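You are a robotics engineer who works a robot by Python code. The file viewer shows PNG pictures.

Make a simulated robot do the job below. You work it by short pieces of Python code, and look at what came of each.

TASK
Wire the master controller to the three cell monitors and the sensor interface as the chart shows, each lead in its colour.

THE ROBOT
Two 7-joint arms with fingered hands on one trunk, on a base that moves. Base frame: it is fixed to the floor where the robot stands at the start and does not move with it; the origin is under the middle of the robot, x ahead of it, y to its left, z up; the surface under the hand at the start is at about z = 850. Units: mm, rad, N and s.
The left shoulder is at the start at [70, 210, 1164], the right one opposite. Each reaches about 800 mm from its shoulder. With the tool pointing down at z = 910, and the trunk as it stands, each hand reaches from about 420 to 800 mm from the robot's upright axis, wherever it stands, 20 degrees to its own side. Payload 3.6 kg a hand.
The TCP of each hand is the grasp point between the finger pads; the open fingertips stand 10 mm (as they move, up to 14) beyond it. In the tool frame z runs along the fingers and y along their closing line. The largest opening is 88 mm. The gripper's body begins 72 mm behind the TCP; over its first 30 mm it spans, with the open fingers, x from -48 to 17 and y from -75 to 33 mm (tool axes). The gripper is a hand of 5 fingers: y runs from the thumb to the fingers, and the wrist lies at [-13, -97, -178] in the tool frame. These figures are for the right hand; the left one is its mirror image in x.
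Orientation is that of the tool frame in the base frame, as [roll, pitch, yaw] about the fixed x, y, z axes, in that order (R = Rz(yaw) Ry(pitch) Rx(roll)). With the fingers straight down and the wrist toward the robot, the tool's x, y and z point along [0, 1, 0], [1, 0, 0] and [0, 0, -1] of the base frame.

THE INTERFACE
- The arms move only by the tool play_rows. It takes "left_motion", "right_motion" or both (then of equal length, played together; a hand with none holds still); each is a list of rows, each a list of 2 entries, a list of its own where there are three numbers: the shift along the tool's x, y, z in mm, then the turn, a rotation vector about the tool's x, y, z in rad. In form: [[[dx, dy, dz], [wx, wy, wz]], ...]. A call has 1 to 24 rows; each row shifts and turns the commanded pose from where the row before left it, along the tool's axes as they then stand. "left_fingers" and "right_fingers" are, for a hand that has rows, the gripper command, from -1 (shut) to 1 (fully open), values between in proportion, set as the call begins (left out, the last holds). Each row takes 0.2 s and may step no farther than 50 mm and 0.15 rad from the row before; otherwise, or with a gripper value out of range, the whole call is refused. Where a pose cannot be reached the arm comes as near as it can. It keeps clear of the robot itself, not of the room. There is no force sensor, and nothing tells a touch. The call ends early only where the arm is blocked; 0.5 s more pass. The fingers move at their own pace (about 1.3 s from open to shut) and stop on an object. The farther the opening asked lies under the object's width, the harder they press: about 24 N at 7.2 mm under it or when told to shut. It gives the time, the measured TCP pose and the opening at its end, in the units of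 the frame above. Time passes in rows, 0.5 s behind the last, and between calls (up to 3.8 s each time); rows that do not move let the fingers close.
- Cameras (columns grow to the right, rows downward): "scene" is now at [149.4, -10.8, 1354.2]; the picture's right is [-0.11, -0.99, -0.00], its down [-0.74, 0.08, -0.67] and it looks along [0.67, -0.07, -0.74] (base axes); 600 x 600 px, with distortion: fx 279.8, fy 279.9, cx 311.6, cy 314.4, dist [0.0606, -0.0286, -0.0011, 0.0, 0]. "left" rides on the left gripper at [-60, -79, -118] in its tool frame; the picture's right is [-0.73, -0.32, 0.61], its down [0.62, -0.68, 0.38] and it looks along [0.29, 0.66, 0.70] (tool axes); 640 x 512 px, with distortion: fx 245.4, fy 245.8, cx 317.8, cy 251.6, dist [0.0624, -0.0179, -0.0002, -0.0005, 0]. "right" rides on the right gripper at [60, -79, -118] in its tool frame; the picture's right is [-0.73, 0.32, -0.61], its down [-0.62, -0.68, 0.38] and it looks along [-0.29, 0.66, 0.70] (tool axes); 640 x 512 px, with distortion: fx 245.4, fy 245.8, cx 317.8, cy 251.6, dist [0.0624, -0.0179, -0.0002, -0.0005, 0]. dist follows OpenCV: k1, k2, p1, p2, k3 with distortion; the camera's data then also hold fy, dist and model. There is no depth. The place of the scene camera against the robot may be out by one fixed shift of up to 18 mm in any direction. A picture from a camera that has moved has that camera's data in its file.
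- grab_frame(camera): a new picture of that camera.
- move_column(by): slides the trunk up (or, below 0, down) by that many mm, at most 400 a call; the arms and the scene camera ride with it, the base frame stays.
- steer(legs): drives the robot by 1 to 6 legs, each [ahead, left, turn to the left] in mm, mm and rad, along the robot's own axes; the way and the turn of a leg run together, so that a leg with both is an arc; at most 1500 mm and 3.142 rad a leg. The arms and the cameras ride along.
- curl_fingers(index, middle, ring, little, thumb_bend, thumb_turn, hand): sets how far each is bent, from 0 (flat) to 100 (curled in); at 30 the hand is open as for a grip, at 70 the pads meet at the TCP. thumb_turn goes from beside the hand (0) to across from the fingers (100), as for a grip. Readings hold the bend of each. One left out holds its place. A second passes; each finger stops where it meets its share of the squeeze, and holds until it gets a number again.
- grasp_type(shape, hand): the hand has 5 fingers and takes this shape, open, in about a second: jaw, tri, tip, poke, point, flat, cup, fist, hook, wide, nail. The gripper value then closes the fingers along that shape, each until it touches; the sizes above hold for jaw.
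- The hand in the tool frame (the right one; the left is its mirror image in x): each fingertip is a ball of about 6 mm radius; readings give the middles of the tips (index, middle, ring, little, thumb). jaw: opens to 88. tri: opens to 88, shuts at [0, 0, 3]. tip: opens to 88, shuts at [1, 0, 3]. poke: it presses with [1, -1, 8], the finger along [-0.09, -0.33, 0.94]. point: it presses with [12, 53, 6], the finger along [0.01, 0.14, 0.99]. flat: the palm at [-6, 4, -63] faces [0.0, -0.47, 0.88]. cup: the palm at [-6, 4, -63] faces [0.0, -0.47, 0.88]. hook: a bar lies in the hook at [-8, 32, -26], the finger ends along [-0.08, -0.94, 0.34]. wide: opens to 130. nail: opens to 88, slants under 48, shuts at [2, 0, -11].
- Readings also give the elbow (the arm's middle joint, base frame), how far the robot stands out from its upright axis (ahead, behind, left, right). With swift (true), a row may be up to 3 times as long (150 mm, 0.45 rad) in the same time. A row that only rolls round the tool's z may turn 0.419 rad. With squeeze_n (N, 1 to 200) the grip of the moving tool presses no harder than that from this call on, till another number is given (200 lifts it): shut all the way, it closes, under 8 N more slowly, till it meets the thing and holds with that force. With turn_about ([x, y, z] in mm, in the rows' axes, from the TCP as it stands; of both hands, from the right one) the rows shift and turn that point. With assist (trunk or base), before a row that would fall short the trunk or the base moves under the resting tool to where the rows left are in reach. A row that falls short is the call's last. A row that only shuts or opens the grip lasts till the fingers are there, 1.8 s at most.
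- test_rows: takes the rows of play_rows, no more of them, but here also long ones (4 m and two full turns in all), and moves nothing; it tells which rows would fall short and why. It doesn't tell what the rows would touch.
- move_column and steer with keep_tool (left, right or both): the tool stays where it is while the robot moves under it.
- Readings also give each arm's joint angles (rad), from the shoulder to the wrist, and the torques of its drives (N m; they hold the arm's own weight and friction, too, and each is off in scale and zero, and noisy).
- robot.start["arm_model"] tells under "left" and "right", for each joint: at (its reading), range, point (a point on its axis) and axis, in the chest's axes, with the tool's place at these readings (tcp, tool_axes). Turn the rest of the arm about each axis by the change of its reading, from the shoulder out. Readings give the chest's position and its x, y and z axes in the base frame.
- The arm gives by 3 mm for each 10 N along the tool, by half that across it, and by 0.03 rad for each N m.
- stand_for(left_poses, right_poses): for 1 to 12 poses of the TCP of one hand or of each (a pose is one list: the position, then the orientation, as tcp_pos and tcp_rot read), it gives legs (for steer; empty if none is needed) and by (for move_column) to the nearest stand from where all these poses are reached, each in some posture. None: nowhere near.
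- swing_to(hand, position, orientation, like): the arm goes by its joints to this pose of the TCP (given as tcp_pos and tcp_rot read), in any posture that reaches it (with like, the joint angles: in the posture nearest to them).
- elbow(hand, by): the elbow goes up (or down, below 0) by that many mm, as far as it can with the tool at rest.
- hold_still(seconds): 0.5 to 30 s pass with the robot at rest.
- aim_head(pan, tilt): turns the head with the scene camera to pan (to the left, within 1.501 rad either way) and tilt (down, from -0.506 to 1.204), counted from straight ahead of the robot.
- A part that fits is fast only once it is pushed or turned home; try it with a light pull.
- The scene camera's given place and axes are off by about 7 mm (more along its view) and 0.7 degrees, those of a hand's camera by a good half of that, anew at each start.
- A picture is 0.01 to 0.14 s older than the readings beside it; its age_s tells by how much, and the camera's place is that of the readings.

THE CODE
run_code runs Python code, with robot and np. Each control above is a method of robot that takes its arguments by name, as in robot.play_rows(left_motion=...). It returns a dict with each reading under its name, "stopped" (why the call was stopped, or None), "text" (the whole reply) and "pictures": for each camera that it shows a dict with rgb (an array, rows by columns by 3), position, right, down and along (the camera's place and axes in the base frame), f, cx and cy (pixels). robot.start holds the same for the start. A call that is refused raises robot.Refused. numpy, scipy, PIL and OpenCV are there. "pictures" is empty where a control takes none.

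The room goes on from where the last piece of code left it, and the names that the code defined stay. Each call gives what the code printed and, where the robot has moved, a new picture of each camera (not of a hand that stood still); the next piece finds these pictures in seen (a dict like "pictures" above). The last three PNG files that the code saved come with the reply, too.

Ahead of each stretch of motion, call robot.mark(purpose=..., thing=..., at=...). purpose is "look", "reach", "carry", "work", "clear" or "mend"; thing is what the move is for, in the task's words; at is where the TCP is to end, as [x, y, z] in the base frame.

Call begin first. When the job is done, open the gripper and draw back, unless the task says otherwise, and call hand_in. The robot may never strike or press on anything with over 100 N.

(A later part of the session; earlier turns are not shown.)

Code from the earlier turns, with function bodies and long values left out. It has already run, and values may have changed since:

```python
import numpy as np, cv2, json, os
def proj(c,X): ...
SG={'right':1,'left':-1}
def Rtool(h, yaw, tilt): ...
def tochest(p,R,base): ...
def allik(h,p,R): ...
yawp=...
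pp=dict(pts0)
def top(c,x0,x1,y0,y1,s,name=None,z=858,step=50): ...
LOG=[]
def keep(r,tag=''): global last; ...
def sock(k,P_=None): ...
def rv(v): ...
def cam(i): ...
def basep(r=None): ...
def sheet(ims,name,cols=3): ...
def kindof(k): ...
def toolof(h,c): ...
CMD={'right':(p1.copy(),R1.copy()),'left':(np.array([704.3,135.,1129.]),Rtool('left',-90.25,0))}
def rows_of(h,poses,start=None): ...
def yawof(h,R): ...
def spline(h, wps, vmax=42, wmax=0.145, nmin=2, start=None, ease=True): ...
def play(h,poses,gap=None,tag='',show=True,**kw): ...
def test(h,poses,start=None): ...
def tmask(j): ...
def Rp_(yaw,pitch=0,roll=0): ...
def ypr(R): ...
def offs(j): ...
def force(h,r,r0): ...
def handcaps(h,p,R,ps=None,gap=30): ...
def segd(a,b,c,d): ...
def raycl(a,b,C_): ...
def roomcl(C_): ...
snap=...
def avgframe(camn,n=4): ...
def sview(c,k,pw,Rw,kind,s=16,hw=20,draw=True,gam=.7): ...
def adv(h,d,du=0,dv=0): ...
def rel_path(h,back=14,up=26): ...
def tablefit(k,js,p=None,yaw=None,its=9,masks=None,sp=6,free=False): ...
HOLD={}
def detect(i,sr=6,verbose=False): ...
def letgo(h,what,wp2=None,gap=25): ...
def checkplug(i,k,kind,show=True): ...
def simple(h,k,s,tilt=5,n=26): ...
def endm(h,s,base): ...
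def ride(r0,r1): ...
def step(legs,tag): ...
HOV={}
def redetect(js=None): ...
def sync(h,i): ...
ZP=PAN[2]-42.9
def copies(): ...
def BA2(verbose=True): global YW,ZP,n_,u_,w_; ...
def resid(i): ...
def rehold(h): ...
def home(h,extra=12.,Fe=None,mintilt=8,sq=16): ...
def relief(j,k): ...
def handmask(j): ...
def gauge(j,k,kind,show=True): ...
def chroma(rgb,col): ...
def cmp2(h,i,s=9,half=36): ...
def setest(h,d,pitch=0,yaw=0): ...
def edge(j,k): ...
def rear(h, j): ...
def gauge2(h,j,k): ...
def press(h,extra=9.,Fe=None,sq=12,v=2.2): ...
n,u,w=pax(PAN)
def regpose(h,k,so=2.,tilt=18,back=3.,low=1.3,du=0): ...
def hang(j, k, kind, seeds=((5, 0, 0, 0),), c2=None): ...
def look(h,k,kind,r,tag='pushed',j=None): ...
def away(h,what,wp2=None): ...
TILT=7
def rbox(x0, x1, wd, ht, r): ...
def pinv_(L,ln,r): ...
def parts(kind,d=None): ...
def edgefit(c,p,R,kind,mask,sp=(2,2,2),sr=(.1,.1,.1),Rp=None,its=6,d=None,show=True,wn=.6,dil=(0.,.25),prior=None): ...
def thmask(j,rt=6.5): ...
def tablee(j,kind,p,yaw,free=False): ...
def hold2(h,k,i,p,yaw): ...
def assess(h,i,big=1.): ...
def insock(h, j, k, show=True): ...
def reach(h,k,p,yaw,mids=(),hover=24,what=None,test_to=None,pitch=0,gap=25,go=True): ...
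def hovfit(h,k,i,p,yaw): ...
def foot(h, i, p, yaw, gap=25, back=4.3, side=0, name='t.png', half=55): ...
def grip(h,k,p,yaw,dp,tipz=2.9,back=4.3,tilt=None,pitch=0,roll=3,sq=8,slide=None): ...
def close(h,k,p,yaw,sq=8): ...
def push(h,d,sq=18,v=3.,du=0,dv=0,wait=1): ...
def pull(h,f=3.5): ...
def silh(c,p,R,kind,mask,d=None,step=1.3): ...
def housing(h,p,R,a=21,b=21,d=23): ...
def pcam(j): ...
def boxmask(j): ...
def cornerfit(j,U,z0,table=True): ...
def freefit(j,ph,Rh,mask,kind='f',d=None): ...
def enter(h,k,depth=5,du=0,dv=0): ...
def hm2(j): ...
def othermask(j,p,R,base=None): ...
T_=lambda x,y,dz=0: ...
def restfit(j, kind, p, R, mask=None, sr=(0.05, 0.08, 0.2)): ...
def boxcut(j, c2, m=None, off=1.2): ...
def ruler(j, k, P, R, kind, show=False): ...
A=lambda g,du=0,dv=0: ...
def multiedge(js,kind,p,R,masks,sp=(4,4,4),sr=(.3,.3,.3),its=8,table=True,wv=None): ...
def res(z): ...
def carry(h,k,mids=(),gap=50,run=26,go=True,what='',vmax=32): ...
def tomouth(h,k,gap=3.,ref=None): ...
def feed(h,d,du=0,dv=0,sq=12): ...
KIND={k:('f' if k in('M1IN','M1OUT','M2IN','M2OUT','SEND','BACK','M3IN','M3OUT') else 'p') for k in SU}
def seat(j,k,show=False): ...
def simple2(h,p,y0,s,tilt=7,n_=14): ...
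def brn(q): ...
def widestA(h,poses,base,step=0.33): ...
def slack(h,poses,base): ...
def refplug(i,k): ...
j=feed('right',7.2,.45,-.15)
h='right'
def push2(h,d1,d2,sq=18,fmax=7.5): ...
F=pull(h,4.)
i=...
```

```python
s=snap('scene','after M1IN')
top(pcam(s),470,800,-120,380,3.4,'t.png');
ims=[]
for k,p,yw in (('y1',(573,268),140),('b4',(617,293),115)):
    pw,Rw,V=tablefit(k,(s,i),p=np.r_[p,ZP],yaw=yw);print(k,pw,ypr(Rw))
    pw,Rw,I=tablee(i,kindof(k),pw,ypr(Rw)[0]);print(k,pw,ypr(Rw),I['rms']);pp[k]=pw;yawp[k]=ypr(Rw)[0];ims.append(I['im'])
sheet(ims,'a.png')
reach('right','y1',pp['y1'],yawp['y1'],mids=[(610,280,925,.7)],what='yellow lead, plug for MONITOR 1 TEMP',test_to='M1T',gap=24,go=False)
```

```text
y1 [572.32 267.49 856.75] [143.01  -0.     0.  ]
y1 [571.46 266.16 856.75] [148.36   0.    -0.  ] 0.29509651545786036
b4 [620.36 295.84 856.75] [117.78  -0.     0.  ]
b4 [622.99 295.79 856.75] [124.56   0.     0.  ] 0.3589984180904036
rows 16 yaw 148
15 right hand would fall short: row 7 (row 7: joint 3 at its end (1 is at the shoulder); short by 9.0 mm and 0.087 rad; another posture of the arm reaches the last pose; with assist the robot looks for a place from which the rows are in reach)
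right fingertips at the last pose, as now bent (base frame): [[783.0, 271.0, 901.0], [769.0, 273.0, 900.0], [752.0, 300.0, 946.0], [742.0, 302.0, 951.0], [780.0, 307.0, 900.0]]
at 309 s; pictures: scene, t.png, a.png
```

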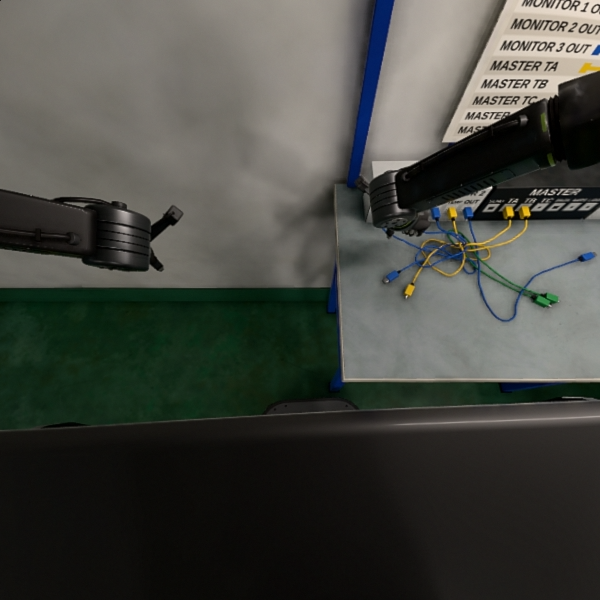

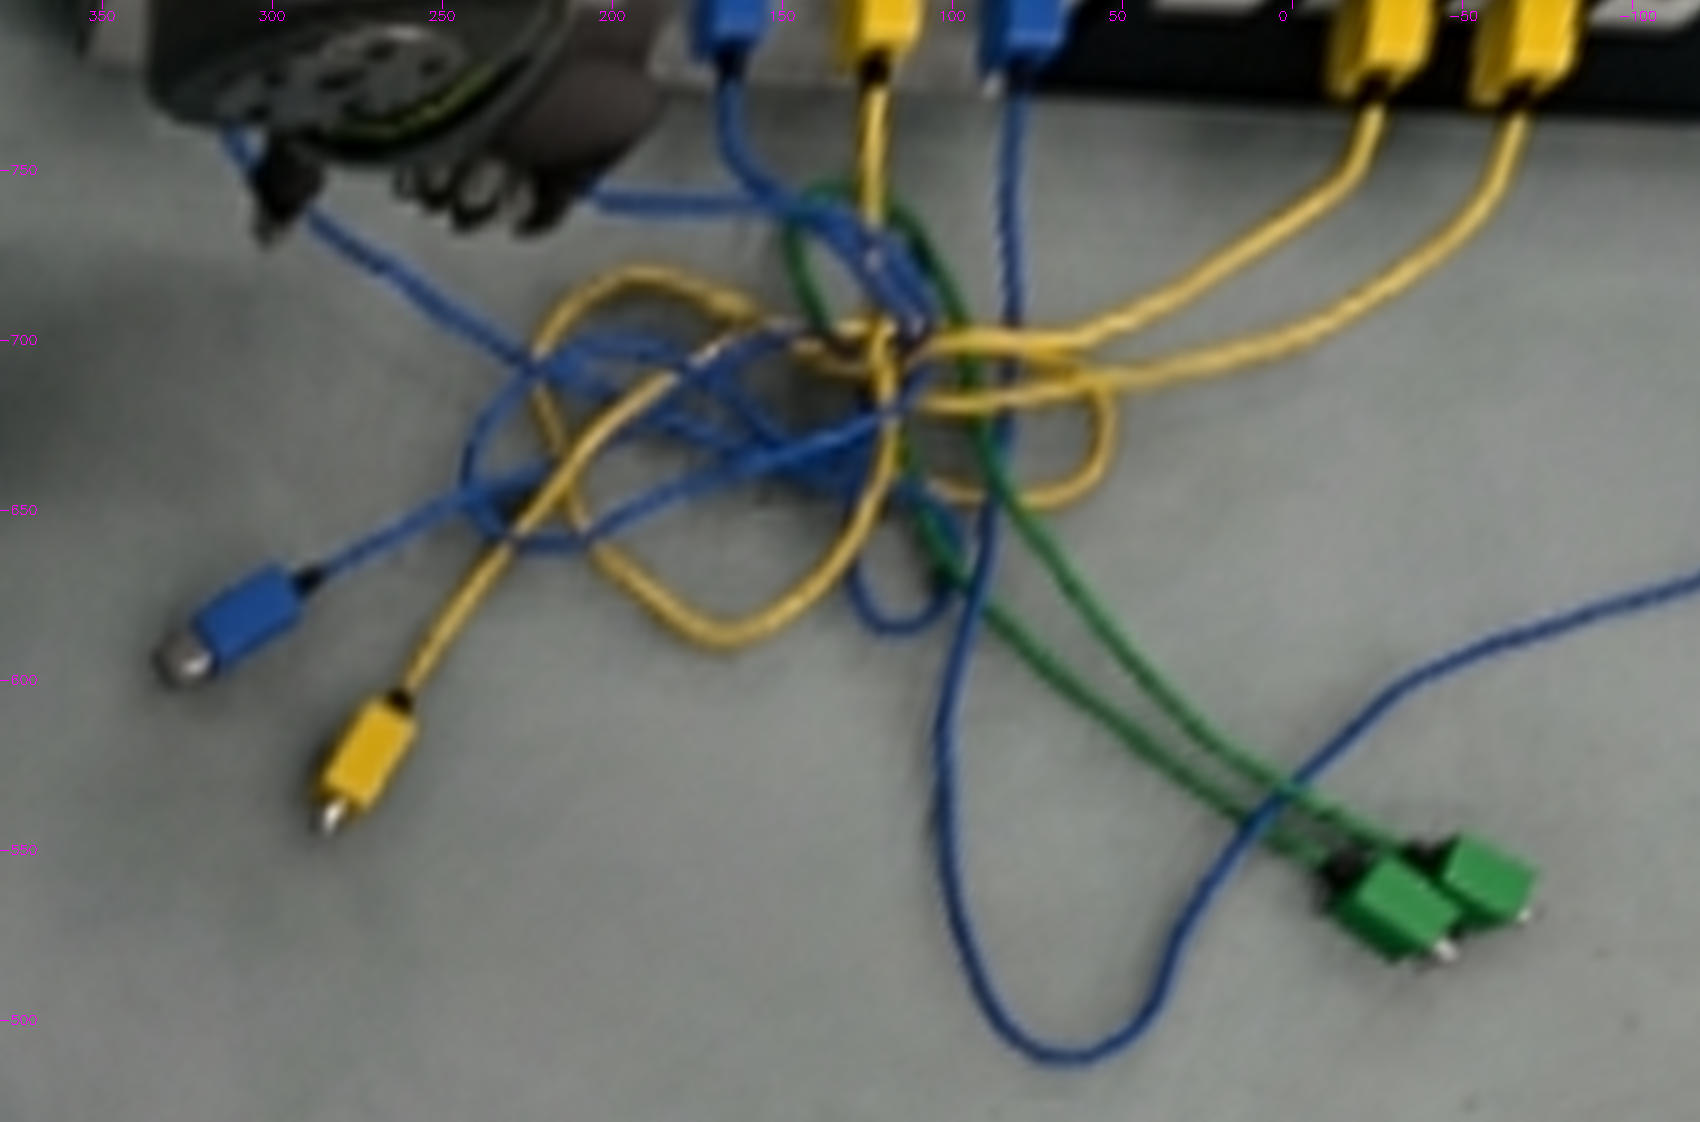

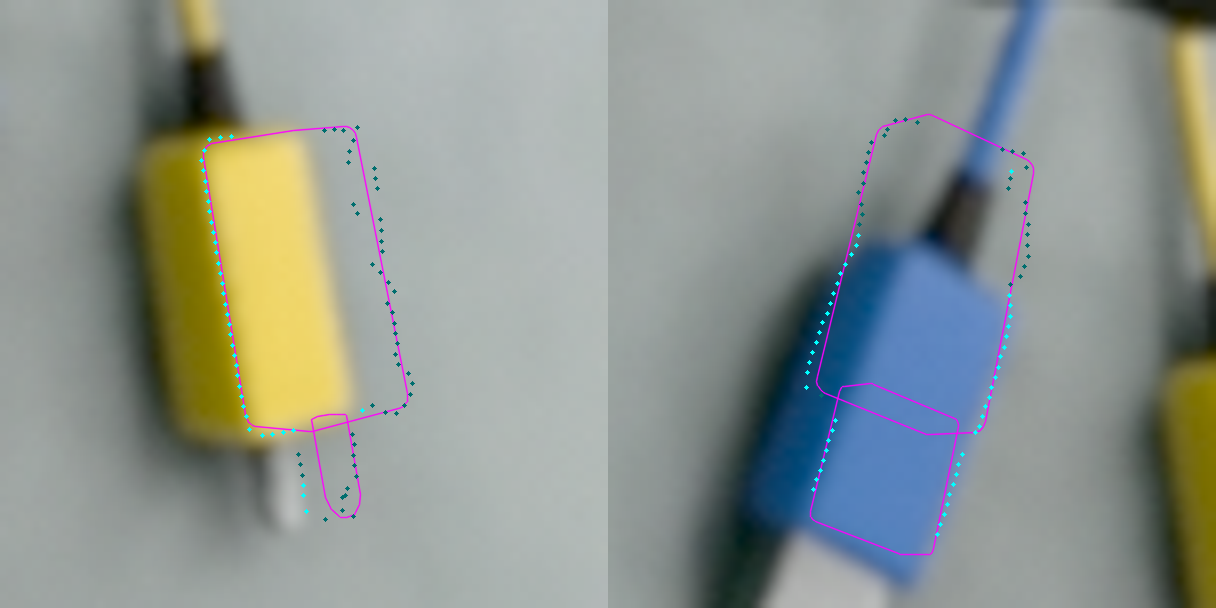

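```python
for a,e_ in enumerate(LOG):
    if 'c' not in e_: continue
    c_=e_['c'];P=np.array([640.,45,853]);d=P-c_['position']
    if d@c_['along']<30: continue
    q=proj(c_,P)[0]
    if 15<q[0]<625 and 15<q[1]<497 and np.linalg.norm(d)<420 and (e_['cam']=='scene' or handmask(a)[int(q[1]),int(q[0])]>0): print(a,e_['cam'],e_['tag'],int(np.linalg.norm(d)),'el %d'%np.degrees(np.arcsin(-d[2]/np.linalg.norm(d))),end=' | ')
a=top(pcam(2),520,780,-120,320,4.2,'t.png',z=853);
```

```text
8 left stand1 395 el 84 | 11 left pre b6 395 el 85 | 12 right above b6 401 el 21 | 13 right down b6 396 el 20 | 14 right closed b6 395 el 19 | 17 left set down 394 el 85 | 20 left b6 down 394 el 85 | 55 left so M2OUT 199 el 60 | 57 left clear M2OUT 233 el 85 | 66 left clear M2OUT 218 el 73 | 119 left closed b8 234 el 36 | 135 left entered TA 257 el 42 | 138 left set y2 212 el 40 | 139 left open y2 207 el 38 | 147 left entered TA 257 el 41 | 148 left pushed TA 264 el 39 |
at 309 s; pictures: t.png
```

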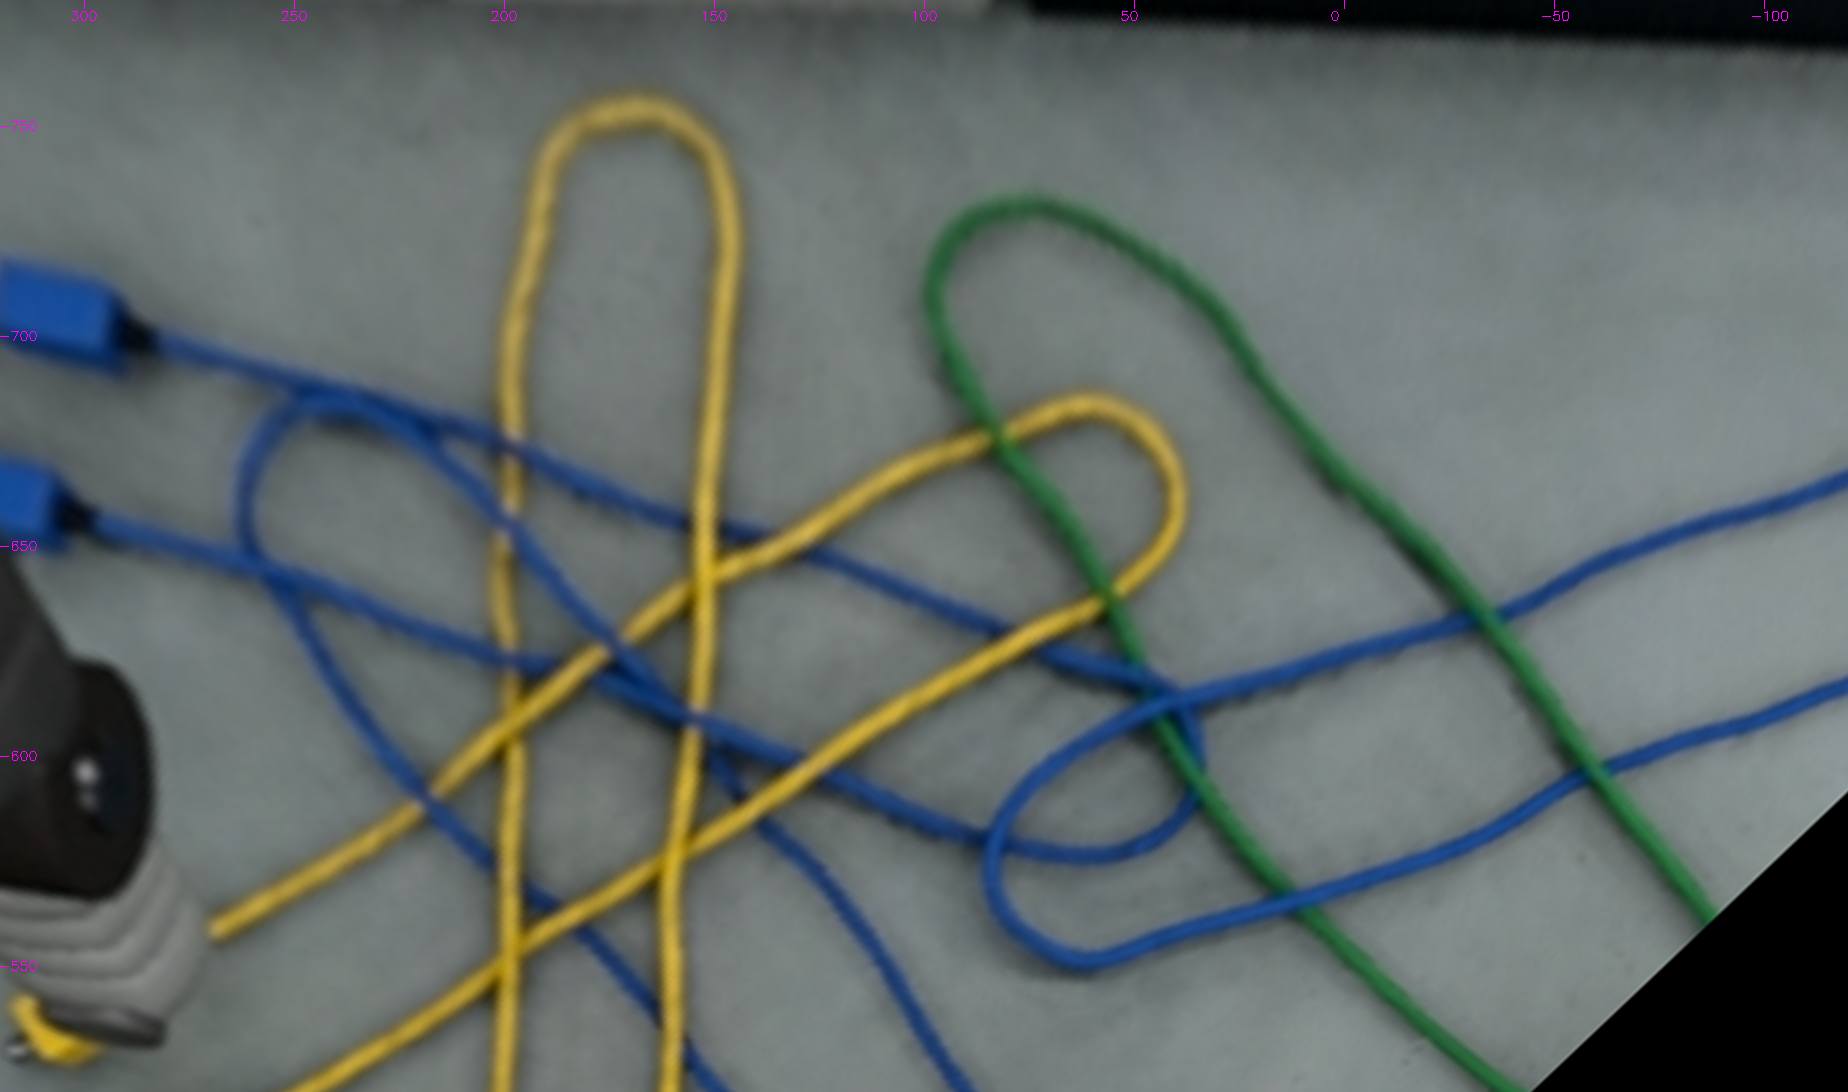

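```python
ims=[]
for k,p,yw in (('y1',(577,273),147),('b4',(616,306),121)):
    pw,Rw,V=tablefit(k,(s,),p=np.r_[p,ZP],yaw=yw);print(k,pw,ypr(Rw))
    pw,Rw,I=tablee(i,kindof(k),pw,ypr(Rw)[0]);print(k,pw,ypr(Rw),I['rms']);pp[k]=pw;yawp[k]=ypr(Rw)[0];ims.append(I['im'])
sheet(ims,'a.png')
def showik(h,p,R,base=None):
    Q,E,mg,rs=allik(h,*tochest(p,R,base or basep()));s_=mg.min(1);ok=np.where(s_>0)[0]
    for a in ok[::max(1,len(ok)//10)]: print('   ',brn(Q[a]),np.round(Q[a],2),np.round(E[a]),'%.2f'%s_[a])
print(last['right_joint angles'],tochest(last['right_elbow'],np.eye(3),basep())[0])
showik('right',np.r_[pp['y1'][:2],861],Rtool('right',yawp['y1'],7))
```

```text
y1 [577.13 272.64 856.75] [148.91  -0.     0.  ]
y1 [577.   273.67 856.75] [149.07   0.     0.  ] 0.4306065212481042
b4 [618.25 307.96 856.75] [121.43  -0.     0.  ]
b4 [616.43 308.22 856.75] [114.32  -0.    -0.  ] 0.5022013559352945
[1.695, 0.443, -2.41, 1.738, 1.007, -1.246, 2.676] [ 354.27 -324.64   15.6 ]
    C [ 1.42 -0.25  2.36  1.64  2.09  1.4   0.47] [ 363. -153.  -66.] 0.02
    B [ 1.39  1.   -2.32  1.64 -0.53  0.25  1.74] [ 243. -457.  -51.] 0.24
    B [ 0.82  1.11 -1.52  1.64 -1.29  0.51  2.26] [ 187. -472. -109.] 0.74
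    B [ 0.27  0.98 -0.75  1.64 -1.62  0.82  2.32] [ 138. -454. -174.] 0.59
    B [ 0.05  0.72 -0.29  1.64 -1.86  1.13  2.26] [ 107. -406. -234.] 0.29
    C [ 0.01  0.42  0.03  1.64 -2.1   1.41  2.13] [  98. -337. -278.] 0.00
    A [ 1.34  1.03 -2.24  1.64  2.46 -0.28 -1.27] [ 236. -461.  -58.] 0.33
    A [ 0.73  1.11 -1.41  1.64  1.8  -0.55 -0.86] [ 180. -471. -117.] 0.87
    A [ 0.23  0.95 -0.68  1.64  1.49 -0.86 -0.82] [ 133. -449. -182.] 0.56
    A [ 0.04  0.68 -0.24  1.64  1.25 -1.16 -0.9 ] [ 105. -398. -240.] 0.25
at 309 s; pictures: a.png
```

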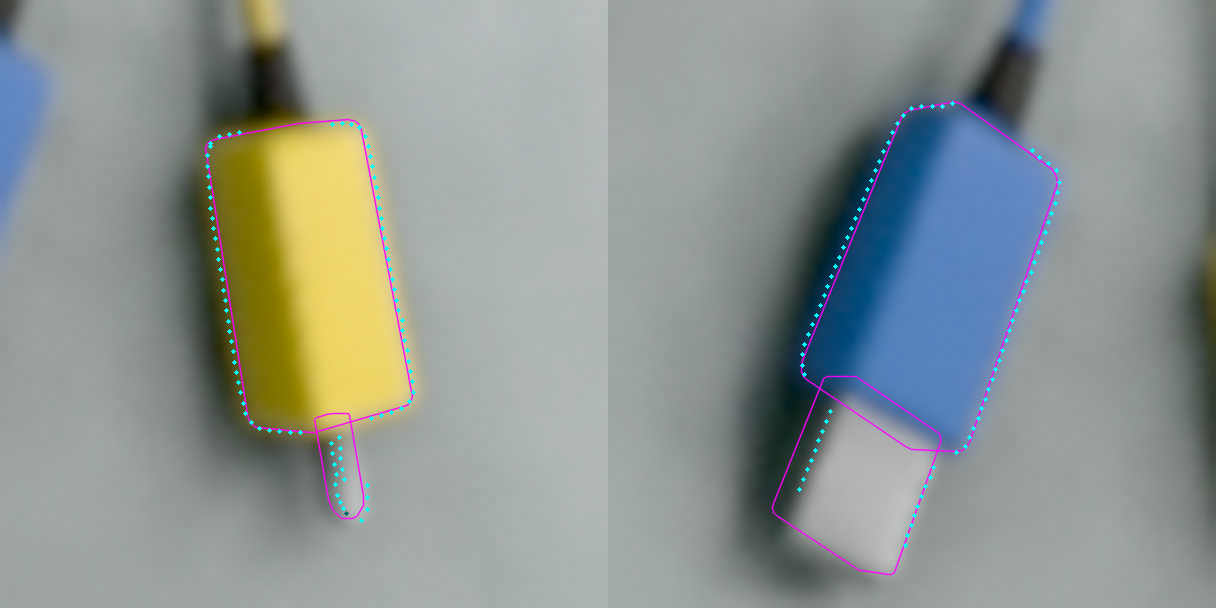

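```python
h='right';p=pp['y1'];yw=yawp['y1'];y0=yawof(h,CMD[h][1])
def tshort(h,ps):
    t=robot.test_rows(**{h+'_motion':rows_of(h,ps)})['text'];return 'OK' if 'every row is in reach' in t else t.split('\n')[0][:260]
hov=(p-4.3*Rp_(yw)[:,0]+[0,0,27],Rtool(h,yw,7));g=(hov[0]-[0,0,24],hov[1])
for m in ([(610,280,925,.7)],[(630,285,915,.75)],[(650,290,925,.6)],[(620,280,905,.5)],[(660,300,935,.7)]):
    ps=spline(h,[(np.array(a[:3],float),Rtool(h,y0+(yw-y0)*a[3],7)) for a in m]+[hov],vmax=42,wmax=.148)+[g]
    print(m,len(ps),tshort(h,ps))
    q=np.array(last['right_joint angles'])
```

```text
[(610, 280, 925, 0.7)] 17 right hand would fall short: row 14 (row 14: joint 3 at its end (1 is at the shoulder); short by 9.0 mm and 0.105 rad; another posture of the arm reaches the last pose; with assist the robot looks for a place from which the rows are in reach)
[(630, 285, 915, 0.75)] 17 right hand would fall short: row 14 (row 14: joint 3 at its end (1 is at the shoulder); short by 15.0 mm and 0.122 rad; another posture of the arm reaches the last pose; with assist the robot looks for a place from which the rows are in reach)
[(650, 290, 925, 0.6)] 17 OK
[(620, 280, 905, 0.5)] 17 OK
[(660, 300, 935, 0.7)] 17 OK
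at 309 s; pictures: scene
```

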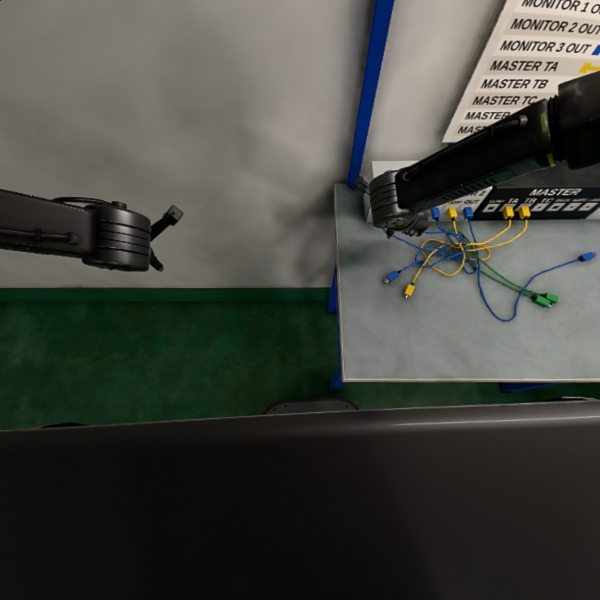

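```python
for m in ([(650,290,925,.6)],[(660,300,935,.7)],[(645,295,925,.6)]):
    print(m);reach('right','y1',pp['y1'],yawp['y1'],mids=m,what='yellow lead, plug for MONITOR 1 TEMP',test_to='M1T',gap=24,go=False)
v,path=widestA('right',simple2('right',pp['y1'],149,'M1T'),basep());print(v)
for q,E in path[::2]: print(np.round(q,2),np.round(E))
```

```text
[(650, 290, 925, 0.6)]
rows 16 yaw 149
15 right hand would fall short: row 12, 13, 14, 15 (row 12: joint 3, 7 at its end (1 is at the shoulder); short by 26.0 mm and 0.611 rad; another posture of the arm reaches the last pose; with assist the robot looks for a place from which the rows are in reach)
right fingertips at the last pose, as now bent (base frame): [[783.0, 271.0, 901.0], [769.0, 273.0, 900.0], [752.0, 300.0, 946.0], [742.0, 302.0, 951.0], [780.0, 307.0, 900.0]]
[(660, 300, 935, 0.7)]
rows 16 yaw 149
15 right hand would fall short: row 7 (row 7: joint 3 at its end (1 is at the shoulder); short by 22.0 mm and 0.14 rad; another posture of the arm reaches the last pose; with assist the robot looks for a place from which the rows are in reach)
right fingertips at the last pose, as now bent (base frame): [[783.0, 271.0, 901.0], [769.0, 273.0, 900.0], [752.0, 300.0, 946.0], [742.0, 302.0, 951.0], [780.0, 307.0, 900.0]]
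[(645, 295, 925, 0.6)]
rows 16 yaw 149
15 right hand would fall short: row 12, 13, 14, 15 (row 12: joint 3, 7 at its end (1 is at the shoulder); short by 26.0 mm and 0.611 rad; another posture of the arm reaches the last pose; with assist the robot looks for a place from which the rows are in reach)
right fingertips at the last pose, as now bent (base frame): [[783.0, 271.0, 901.0], [769.0, 273.0, 900.0], [752.0, 300.0, 946.0], [742.0, 302.0, 951.0], [780.0, 307.0, 900.0]]
0.1270813740926249
[ 0.82  1.11 -1.52  1.64  1.85 -0.51 -0.88] [ 187. -472. -109.]
[ 0.76  1.18 -1.39  1.78  1.58 -0.5  -0.49] [ 170. -482. -100.]
[ 0.43  1.14 -0.99  1.86  1.06 -0.58  0.13] [ 145. -478. -129.]
[ 0.44  1.12 -1.01  1.93  0.64 -0.68  0.76] [ 148. -475. -135.]
[ 0.67  1.09 -1.28  1.97  0.37 -0.86  1.32] [ 177. -470. -124.]
[ 1.13  1.   -1.82  1.95  0.33 -1.05  1.87] [ 235. -453.  -87.]
[ 1.49  0.76 -2.28  1.88  0.51 -1.16  2.38] [ 303. -404.  -36.]
[ 1.54  0.59 -2.34  1.76  0.77 -1.24  2.62] [ 334. -362.  -26.]
[ 1.56  0.43 -2.38  1.59  1.05 -1.27  2.78] [ 354. -321.  -22.]
[ 1.55  0.3  -2.42  1.36  1.35 -1.29  2.86] [ 365. -282.  -27.]
[ 1.44  0.15 -2.4   0.86  1.49 -1.25  2.53] [ 368. -237.  -61.]
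at 309 s; pictures: scene
```

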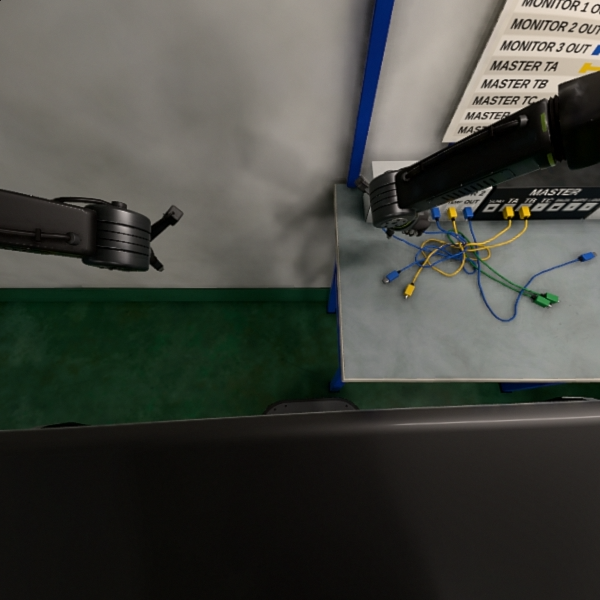

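```python
def showA(h,p,R,base=None):
    Q,E,mg,rs=allik(h,*tochest(p,R,base or basep()));s_=mg.min(1);ok=np.where((s_>0)&(Q[:,2]<0)&(Q[:,5]<0)&(-SG[h]*E[:,1]>150))[0];ok=ok[np.argsort(-E[ok,2])]
    for a in ok[np.linspace(0,len(ok)-1,min(5,len(ok))).astype(int)]: print('   ',brn(Q[a]),np.round(Q[a],2),np.round(E[a]),'%.2f'%s_[a])
print('now');showA(h,*CMD[h])
for yw_,p_ in ((60,(660,300,935)),(85,(635,290,920)),(149,hov[0])):
    print(yw_);showA(h,np.array(p_,float),Rtool(h,yw_,7))
for e_ in LOG:
    if e_['cam']=='right' and e_['tag'].split()[0] in('closed','above','hover'): print(e_['tag'],np.round(yawof('right',e_['cmd']['right'][1])),e_['r']['right_joint angles'],np.round(np.array(e_['r']['right_elbow'])-e_['r']['chest position']))
```

```text
now
    A [ 1.75  0.36 -2.53  1.73  1.08 -1.15  2.72] [ 359. -304.   31.] 0.04
    A [ 1.73  0.4  -2.48  1.73  1.05 -1.19  2.7 ] [ 357. -312.   24.] 0.08
    A [ 1.67  0.46 -2.39  1.73  1.   -1.26  2.66] [ 352. -327.    9.] 0.16
    A [ 1.61  0.51 -2.29  1.73  0.95 -1.33  2.61] [ 346. -340.   -7.] 0.09
    A [ 1.54  0.56 -2.19  1.73  0.89 -1.39  2.56] [ 339. -352.  -24.] 0.02
60
    A [ 1.73  0.64 -2.54  1.94  0.53 -1.    2.45] [ 324. -380.   18.] 0.03
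    A [ 1.49  0.82 -2.19  1.94  0.49 -1.13  2.19] [ 292. -418.  -34.] 0.29
    A [ 1.06  0.92 -1.64  1.94  0.4  -1.26  1.89] [ 248. -437. -103.] 0.15
    A [ 0.6   0.86 -1.06  1.94  0.28 -1.37  1.59] [ 204. -425. -173.] 0.05
    A [ 0.07 -0.02 -0.    1.94 -0.24 -1.39  0.53] [ 117. -204. -304.] 0.02
85
    A [ 1.68  0.85 -2.54  1.97  0.22 -0.73  2.14] [ 283. -430.    0.] 0.03
    A [ 1.12  1.07 -1.79  1.97  0.36 -0.85  1.6 ] [ 219. -466.  -80.] 0.54
    A [ 0.39  0.98 -0.88  1.97  0.39 -1.    1.13] [ 157. -452. -168.] 0.42
    A [ 0.06  0.66 -0.36  1.97  0.35 -1.15  0.7 ] [ 110. -391. -245.] 0.27
    A [-0.03  0.25 -0.02  1.97  0.23 -1.28  0.25] [  89. -285. -298.] 0.14
149
    A [ 1.56  0.99 -2.48  1.69  2.79 -0.24 -1.51] [ 251. -456.  -25.] 0.07
    A [ 1.1   1.14 -1.82  1.69  1.98 -0.45 -0.9 ] [ 201. -477.  -76.] 0.74
    A [ 0.42  1.08 -0.92  1.69  1.6  -0.76 -0.77] [ 151. -469. -144.] 0.66
    A [ 0.1   0.83 -0.37  1.69  1.35 -1.08 -0.81] [ 116. -429. -211.] 0.34
    A [ 0.02  0.53 -0.04  1.69  1.12 -1.38 -0.92] [ 102. -364. -264.] 0.03
above b6 127.0 [0.244, 1.22, -1.072, 2.087, 0.63, -0.482, 0.456] [ 110. -490. -123.]
closed b6 127.0 [0.234, 1.183, -1.082, 2.035, 0.618, -0.457, 0.438] [ 113. -487. -130.]
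hover b6 again 62.0 [1.306, 0.829, -2.142, 1.881, 0.271, -1.044, 2.295] [ 277. -424.  -72.]
closed b6 63.0 [1.215, 0.836, -2.117, 1.808, 0.143, -0.937, 2.372] [ 268. -422.  -92.]
hover r1 197.0 [1.255, 1.286, -2.082, 1.372, 2.346, -1.112, -2.196] [ 168. -497.  -48.]
closed r1 197.0 [1.169, 1.22, -2.063, 1.283, 2.403, -1.082, -2.255] [ 178. -490.  -64.]
hover b3 67.0 [1.34, 0.757, -2.117, 1.672, 0.429, -0.908, 2.047] [ 296. -402.  -71.]
closed b3 66.0 [1.283, 0.728, -2.129, 1.628, 0.316, -0.923, 2.15] [ 298. -398.  -86.]
at 309 s; pictures: none, as the robot has not moved
```

```python
def backrows(h,g,k,mids=(),ph=None):
    y0=yawof(h,g[1]);R1=Rtool(h,-2.4-SG[h]*5,8)@rv([-.05,0,0]);so=sock(k)-n*80+[0,0,3.5];pre=(so-n*26,R1);y1=yawof(h,R1)
    wp=[(g[0]+[0,0,26],Rtool(h,y0+(y1-y0)*.04,TILT))]+[(np.array(m[:3],float),Rtool(h,y0+(y1-y0)*m[3],TILT)) for m in mids]+[pre]
    return spline(h,wp,vmax=32,wmax=.148,start=g),[(so,R1),(sock(k)-n*9+[0,0,3.5],R1)]
g=(hov[0]-[0,0,24],hov[1]@rv([-.052,0,0]))
for ro,ti in ((0,7),(12,7),(-12,7),(0,19),(0,-5),(12,19),(12,-5),(-12,19),(-12,-5)):
    wp=[(np.array([650.,295,930]),Rtool(h,75,7+(ti-7)*.6)@rv([np.radians(ro*.6),0,0])),(np.array([608.,282,910]),Rtool(h,118,ti)@rv([np.radians(ro),0,0])),hov]
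    ps=spline(h,wp,vmax=42,wmax=.148);b,e2=backrows(h,g,'M1T',[(620,300,905,.5)])
    rows=ps[1::2]+[hov,g]+b[1::2]+[b[-1]]+e2
    print(ro,ti,len(ps),len(rows),tshort(h,ps+[g])[:90],'|',tshort(h,rows[:24])[:130])
```

```text
0 7 16 23 OK | OK
12 7 16 23 OK | OK
-12 7 17 23 OK | OK
0 19 16 23 OK | OK
0 -5 16 23 right hand would fall short: row 15 (row 15: joint 3 at its end (1 is at the shoulder); sh | right hand would fall short: row 8 (row 8: joint 3 at its end (1 is at the shoulder); short by 12.0 mm and 0.175 rad; another post
12 19 17 23 OK | OK
12 -5 16 23 OK | OK
-12 19 17 23 OK | right hand would fall short: row 14, 15, 16, 17, 18, 19, 20, 21, 22, 23 (row 14: joint 5, 7 at its end (1 is at the shoulder); sho
-12 -5 16 23 OK | OK
at 309 s; pictures: scene
```

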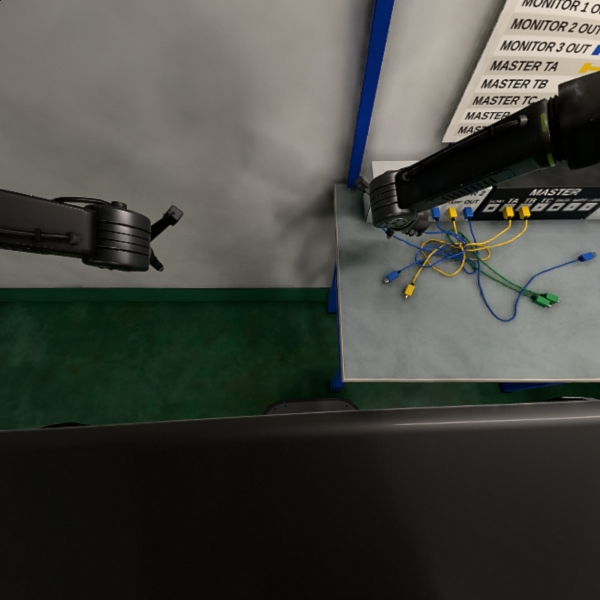

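```python
def gohover(h,k,wp,what,gap=24,p=None,yaw=None):
    ps=spline(h,wp,vmax=42,wmax=.148);t=tshort(h,ps[:24])
    if t!='OK': print(t);return None
    robot.mark(purpose='reach',thing=what,at=[round(float(v)) for v in pp[k]+[0,0,3]])
    play(h,ps,gap=gap,tag='hover '+k);i=snap(h,'hover '+k);hovfit(h,k,i,pp[k] if p is None else p,yawp[k] if yaw is None else yaw);foot(h,i,HOV[h]['p'],HOV[h]['yaw'],gap);return i
ro,ti=7,8
wp=[(np.array([650.,295,930]),Rtool(h,75,7)@rv([np.radians(ro*.6),0,0])),(np.array([608.,282,910]),Rtool(h,118,ti)@rv([np.radians(ro),0,0])),hov]
i=gohover(h,'y1',wp,'yellow lead, plug for MONITOR 1 TEMP')
```

```text
t 312.3 stop None | read-cmd [ 1.92 -0.96  1.45] [-0.02  0.14 -0.03] gap 20.5 
  q [1.201, 1.122, -1.955, 1.693, 2.053, -0.405, -0.934] tau [8.95, 2.93, 5.69, 0.94, 0.24, 0.14, 0.01] 
  tips [[7.2, 16.7, 4.3], [-8.0, 18.5, 3.9], [0.6, -18.8, 3.5]] chest [163.8, 520.3, 1317.1]
first [576.76 273.34 856.75] [148.15  -0.     0.  ]
Traceback (most recent call last):
  File "code119", line 17, in hovfit
    pw,Rw,I=tablee(i,kindof(k),pw,ypr(Rw)[0]);print('plug',pw,ypr(Rw),'rms %.2f dil %.2f'%(I['rms'],I['dil']),'arm offset',offs(i)[0],pnp(i,.5,.0012)[1:])
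                                                                                                                                      ~~~^^^^^^^^^^^^
  File "code26", line 8, in pnp
    o=least_squares(f,np.zeros(6),x_scale=[1,1,1,.003,.003,.003],loss='soft_l1')
  File "code26", line 7, in f
    Rn=rv(z[3:]);return np.r_[((pj(t+Rn@(pos-t)+z[:3],Rn@R,e['c'],X)-U)/s0).ravel(),z[:3]/sp,z[3:]/sr]
                                ~~^^^^^^^^^^^^^^^^^^^^^^^^^^^^^^^^^^
  File "code20", line 4, in pj
    q=(X-pos)@R;x=q[:,0]/q[:,2];y=q[:,1]/q[:,2];D=c['dist'];r2=x*x+y*y;f=1+D[0]*r2+D[1]*r2*r2
       ~^~~~
ValueError: operands could not be broadcast together with shapes (0,) (3,)
at 312 s; pictures: scene, right
```

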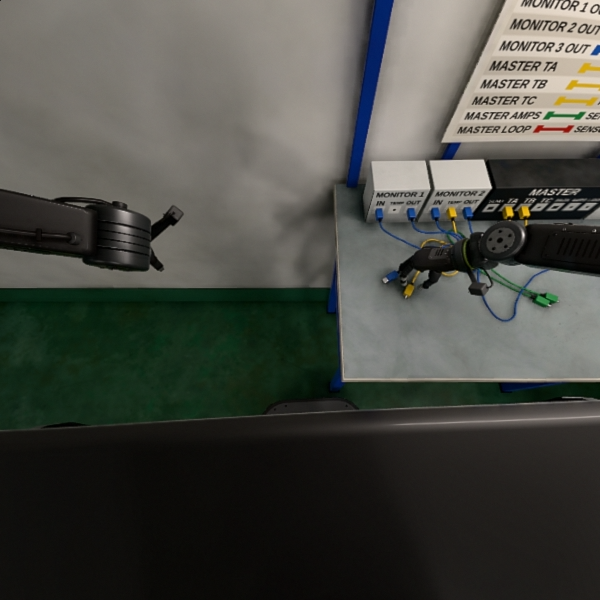

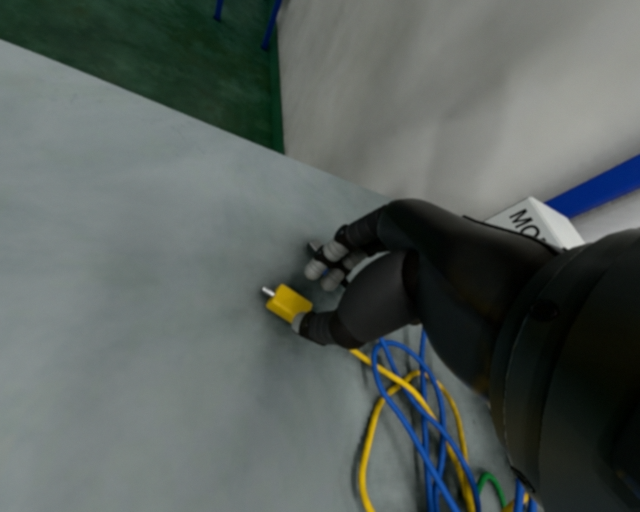

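```python
def hovfit(h,k,i,p,yaw):
    pw,Rw,V=tablefit(k,(i,),p=p,yaw=yaw,masks=[tmask(i)]);print('first',pw,ypr(Rw))
    pw,Rw,I=tablee(i,kindof(k),pw,ypr(Rw)[0]);print('plug',pw,ypr(Rw),'rms %.2f dil %.2f'%(I['rms'],I['dil']),'arm offset',offs(i)[0],len(LOG[i].get('lm',{})))
    HOV[h]=dict(k=k,i=i,p=pw,yaw=ypr(Rw)[0],dp=offs(i)[0]);sheet([I['im']],'a.png')
i=len(LOG)-1;print(LOG[i]['tag']);hovfit(h,'y1',i,pp['y1'],yawp['y1']);foot(h,i,HOV[h]['p'],HOV[h]['yaw'],24)
```

```text
hover y1
first [576.76 273.34 856.75] [148.15  -0.     0.  ]
plug [576.95 273.17 856.75] [148.56  -0.     0.  ] rms 0.29 dil 0.30 arm offset [ 1.54 -0.1   0.37] 0
at 312 s; pictures: a.png, t.png
```

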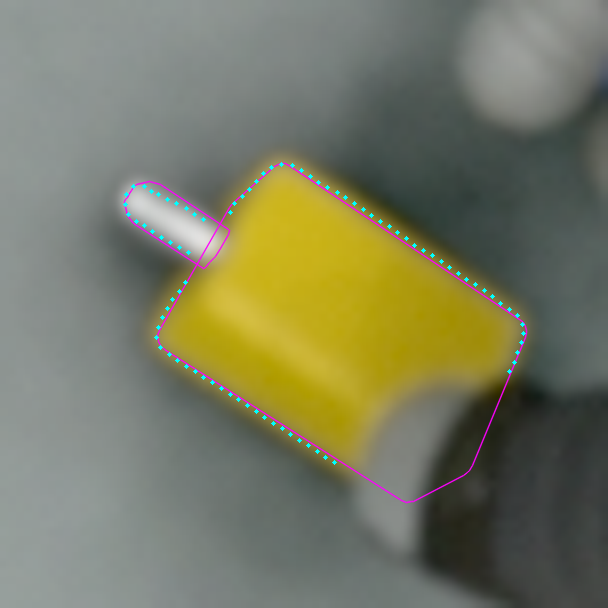

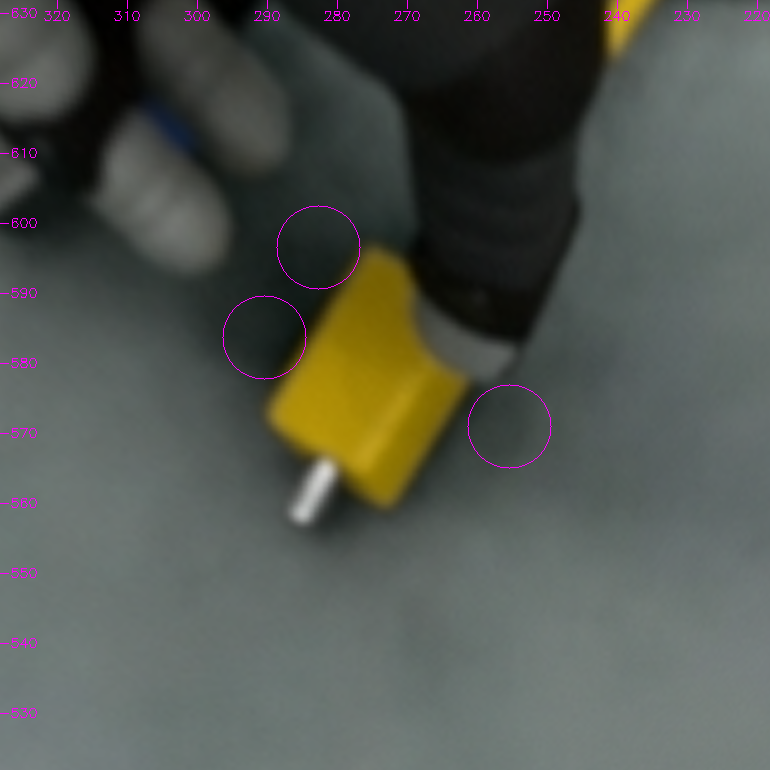

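```python
H=HOV['right'];i=grip('right','y1',H['p'],H['yaw'],H['dp'])
```

```text
F [-0.77 -0.28 -2.86]
t 314.8 stop None | read-cmd [ 1.2  -1.21  1.55] [ 0.22  0.12 -0.13] gap 7.1 
  q [1.03, 1.112, -1.82, 1.618, 2.206, -0.382, -1.148] tau [7.65, 3.98, 4.58, 0.53, 0.11, 0.26, -0.02] 
  tips [[8.2, 8.3, 4.1], [-8.2, 10.3, 2.5], [-1.3, -14.5, 3.0]] chest [162.8, 521.4, 1317.5]
  F [ 1.12 -0.25 -0.04]
closed: tool-cmd [ 1.21 -0.88  1.89] in hand [ 3.28 -2.98  4.7 ] [ 5.71 -6.9   3.75] rms 0.28 dil 0.31 tips in plug [[3.7, -11.6, 1.8], [-12.9, -12.0, 1.4], [-3.6, 12.0, 0.5]]
at 315 s; pictures: scene, right, a.png
```

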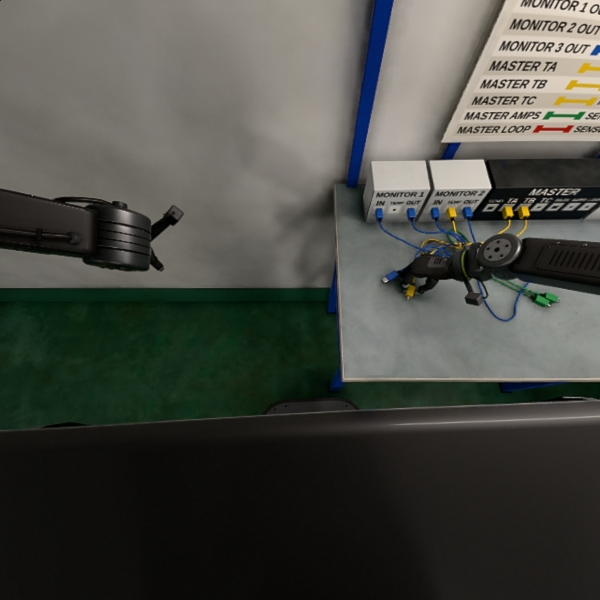

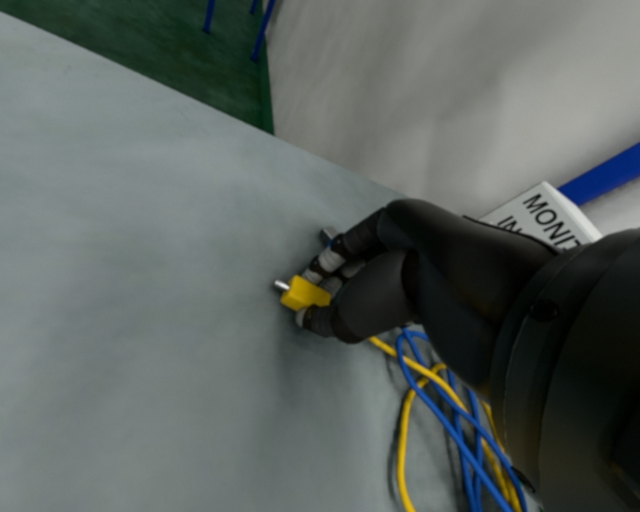

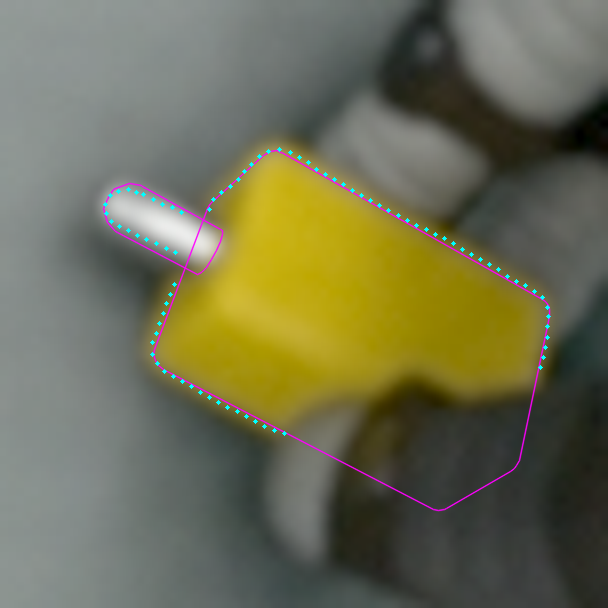

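```python
i=carry('right','M1T',mids=[(603,275,898,.28),(645,285,906,.62)],run=20,what='yellow lead to MONITOR 1 TEMP')
if i is not None: a=assess('right',i)
```

```text
rows 23
t 319.9 stop None | read-cmd [1.15 1.87 0.96] [0.04 0.23 0.17] gap 5.9 
  q [1.494, 0.269, -2.339, 1.23, 1.368, -1.407, 2.848] tau [14.72, 0.78, 3.98, -1.49, -0.29, -0.35, 0.08] 
  tips [[8.2, 8.3, 4.1], [-6.9, 11.3, 3.0], [0.1, -13.7, 3.2]] chest [165.1, 523.2, 1315.1]
in hand [ 3.76 -2.95  5.2 ] [ 7.3  -7.97  4.11] tip change [ 0.36 -0.59  0.93] rms 0.36 dil 0.19 tips [[2.8, -11.6, 2.3], [-12.6, -12.7, 1.4], [-2.5, 11.2, 0.9]] 
 arm offset [1.35 1.77 0.22] [0.01 0.27 0.21] (np.float64(0.1), 7)
at 320 s; pictures: scene, right, a.png
```

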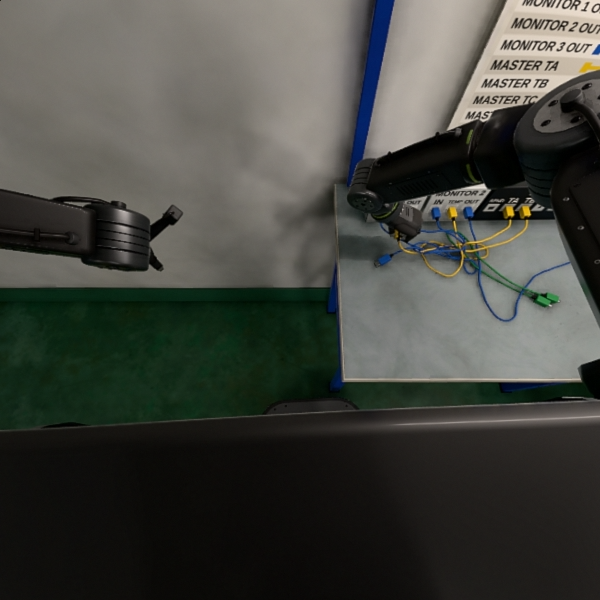

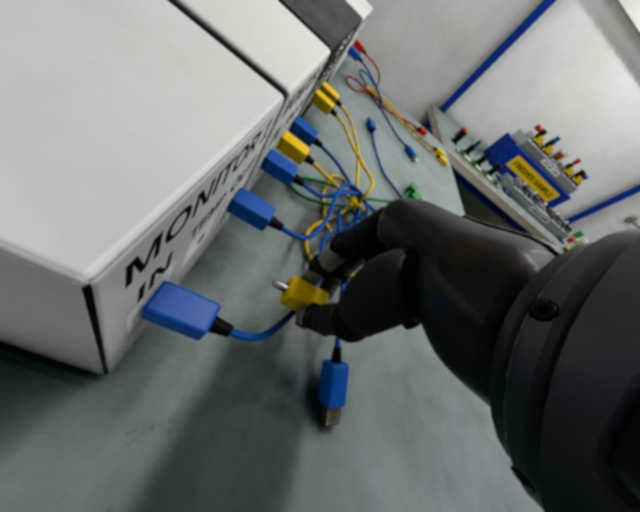

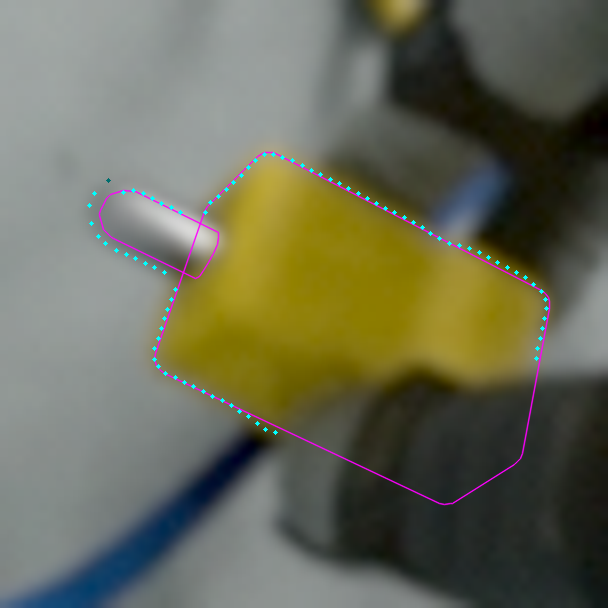

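```python
h='right';H=HOLD[h]
setest(h,(.3,-.8,.75),pitch=-.9,yaw=2.0)
ref=refplug(i,'M1IN');ref2=refplug(i,'M1OUT')
e=tomouth(h,'M1T',3.,ref=ref)
j=len(LOG)-1
try:
    c3,a=ruler(j,*ref2)
except Exception as ex: print(ex)
```

```text
tip [26.3  -6.05  8.21] [ 7.79 -7.66  4.  ]
ref M1IN [-13.62   0.46  -0.11] [ 0.72 -0.44 -1.01] rms 0.27 n 155
ref M1OUT [-13.63   0.59   0.14] [ 0.44 -0.7  -0.06] rms 0.25 n 99
mouth M1T M1IN seen off by [-0.45 -0.11 -0.  ] rms 0.34 n 18 tool-cmd [0.28 0.82 0.42]
offset cam [-0.17  0.95  0.42] read [ 0.36  0.82 -0.13] assumed [1.35 1.77 0.22]
moved in pinch [ 0.77 -0.   -0.01] [0.37 0.   0.05] 23
tip n,u,w [-4.02  1.11  0.16] ypr [-0.2  -0.05 -0.24]
mouth M1T M1OUT seen off by [-0.9  -0.01  0.  ] rms 0.16 n 9 tool-cmd [0.74 0.9  0.42]
at 323 s; pictures: scene, right, a.png
```

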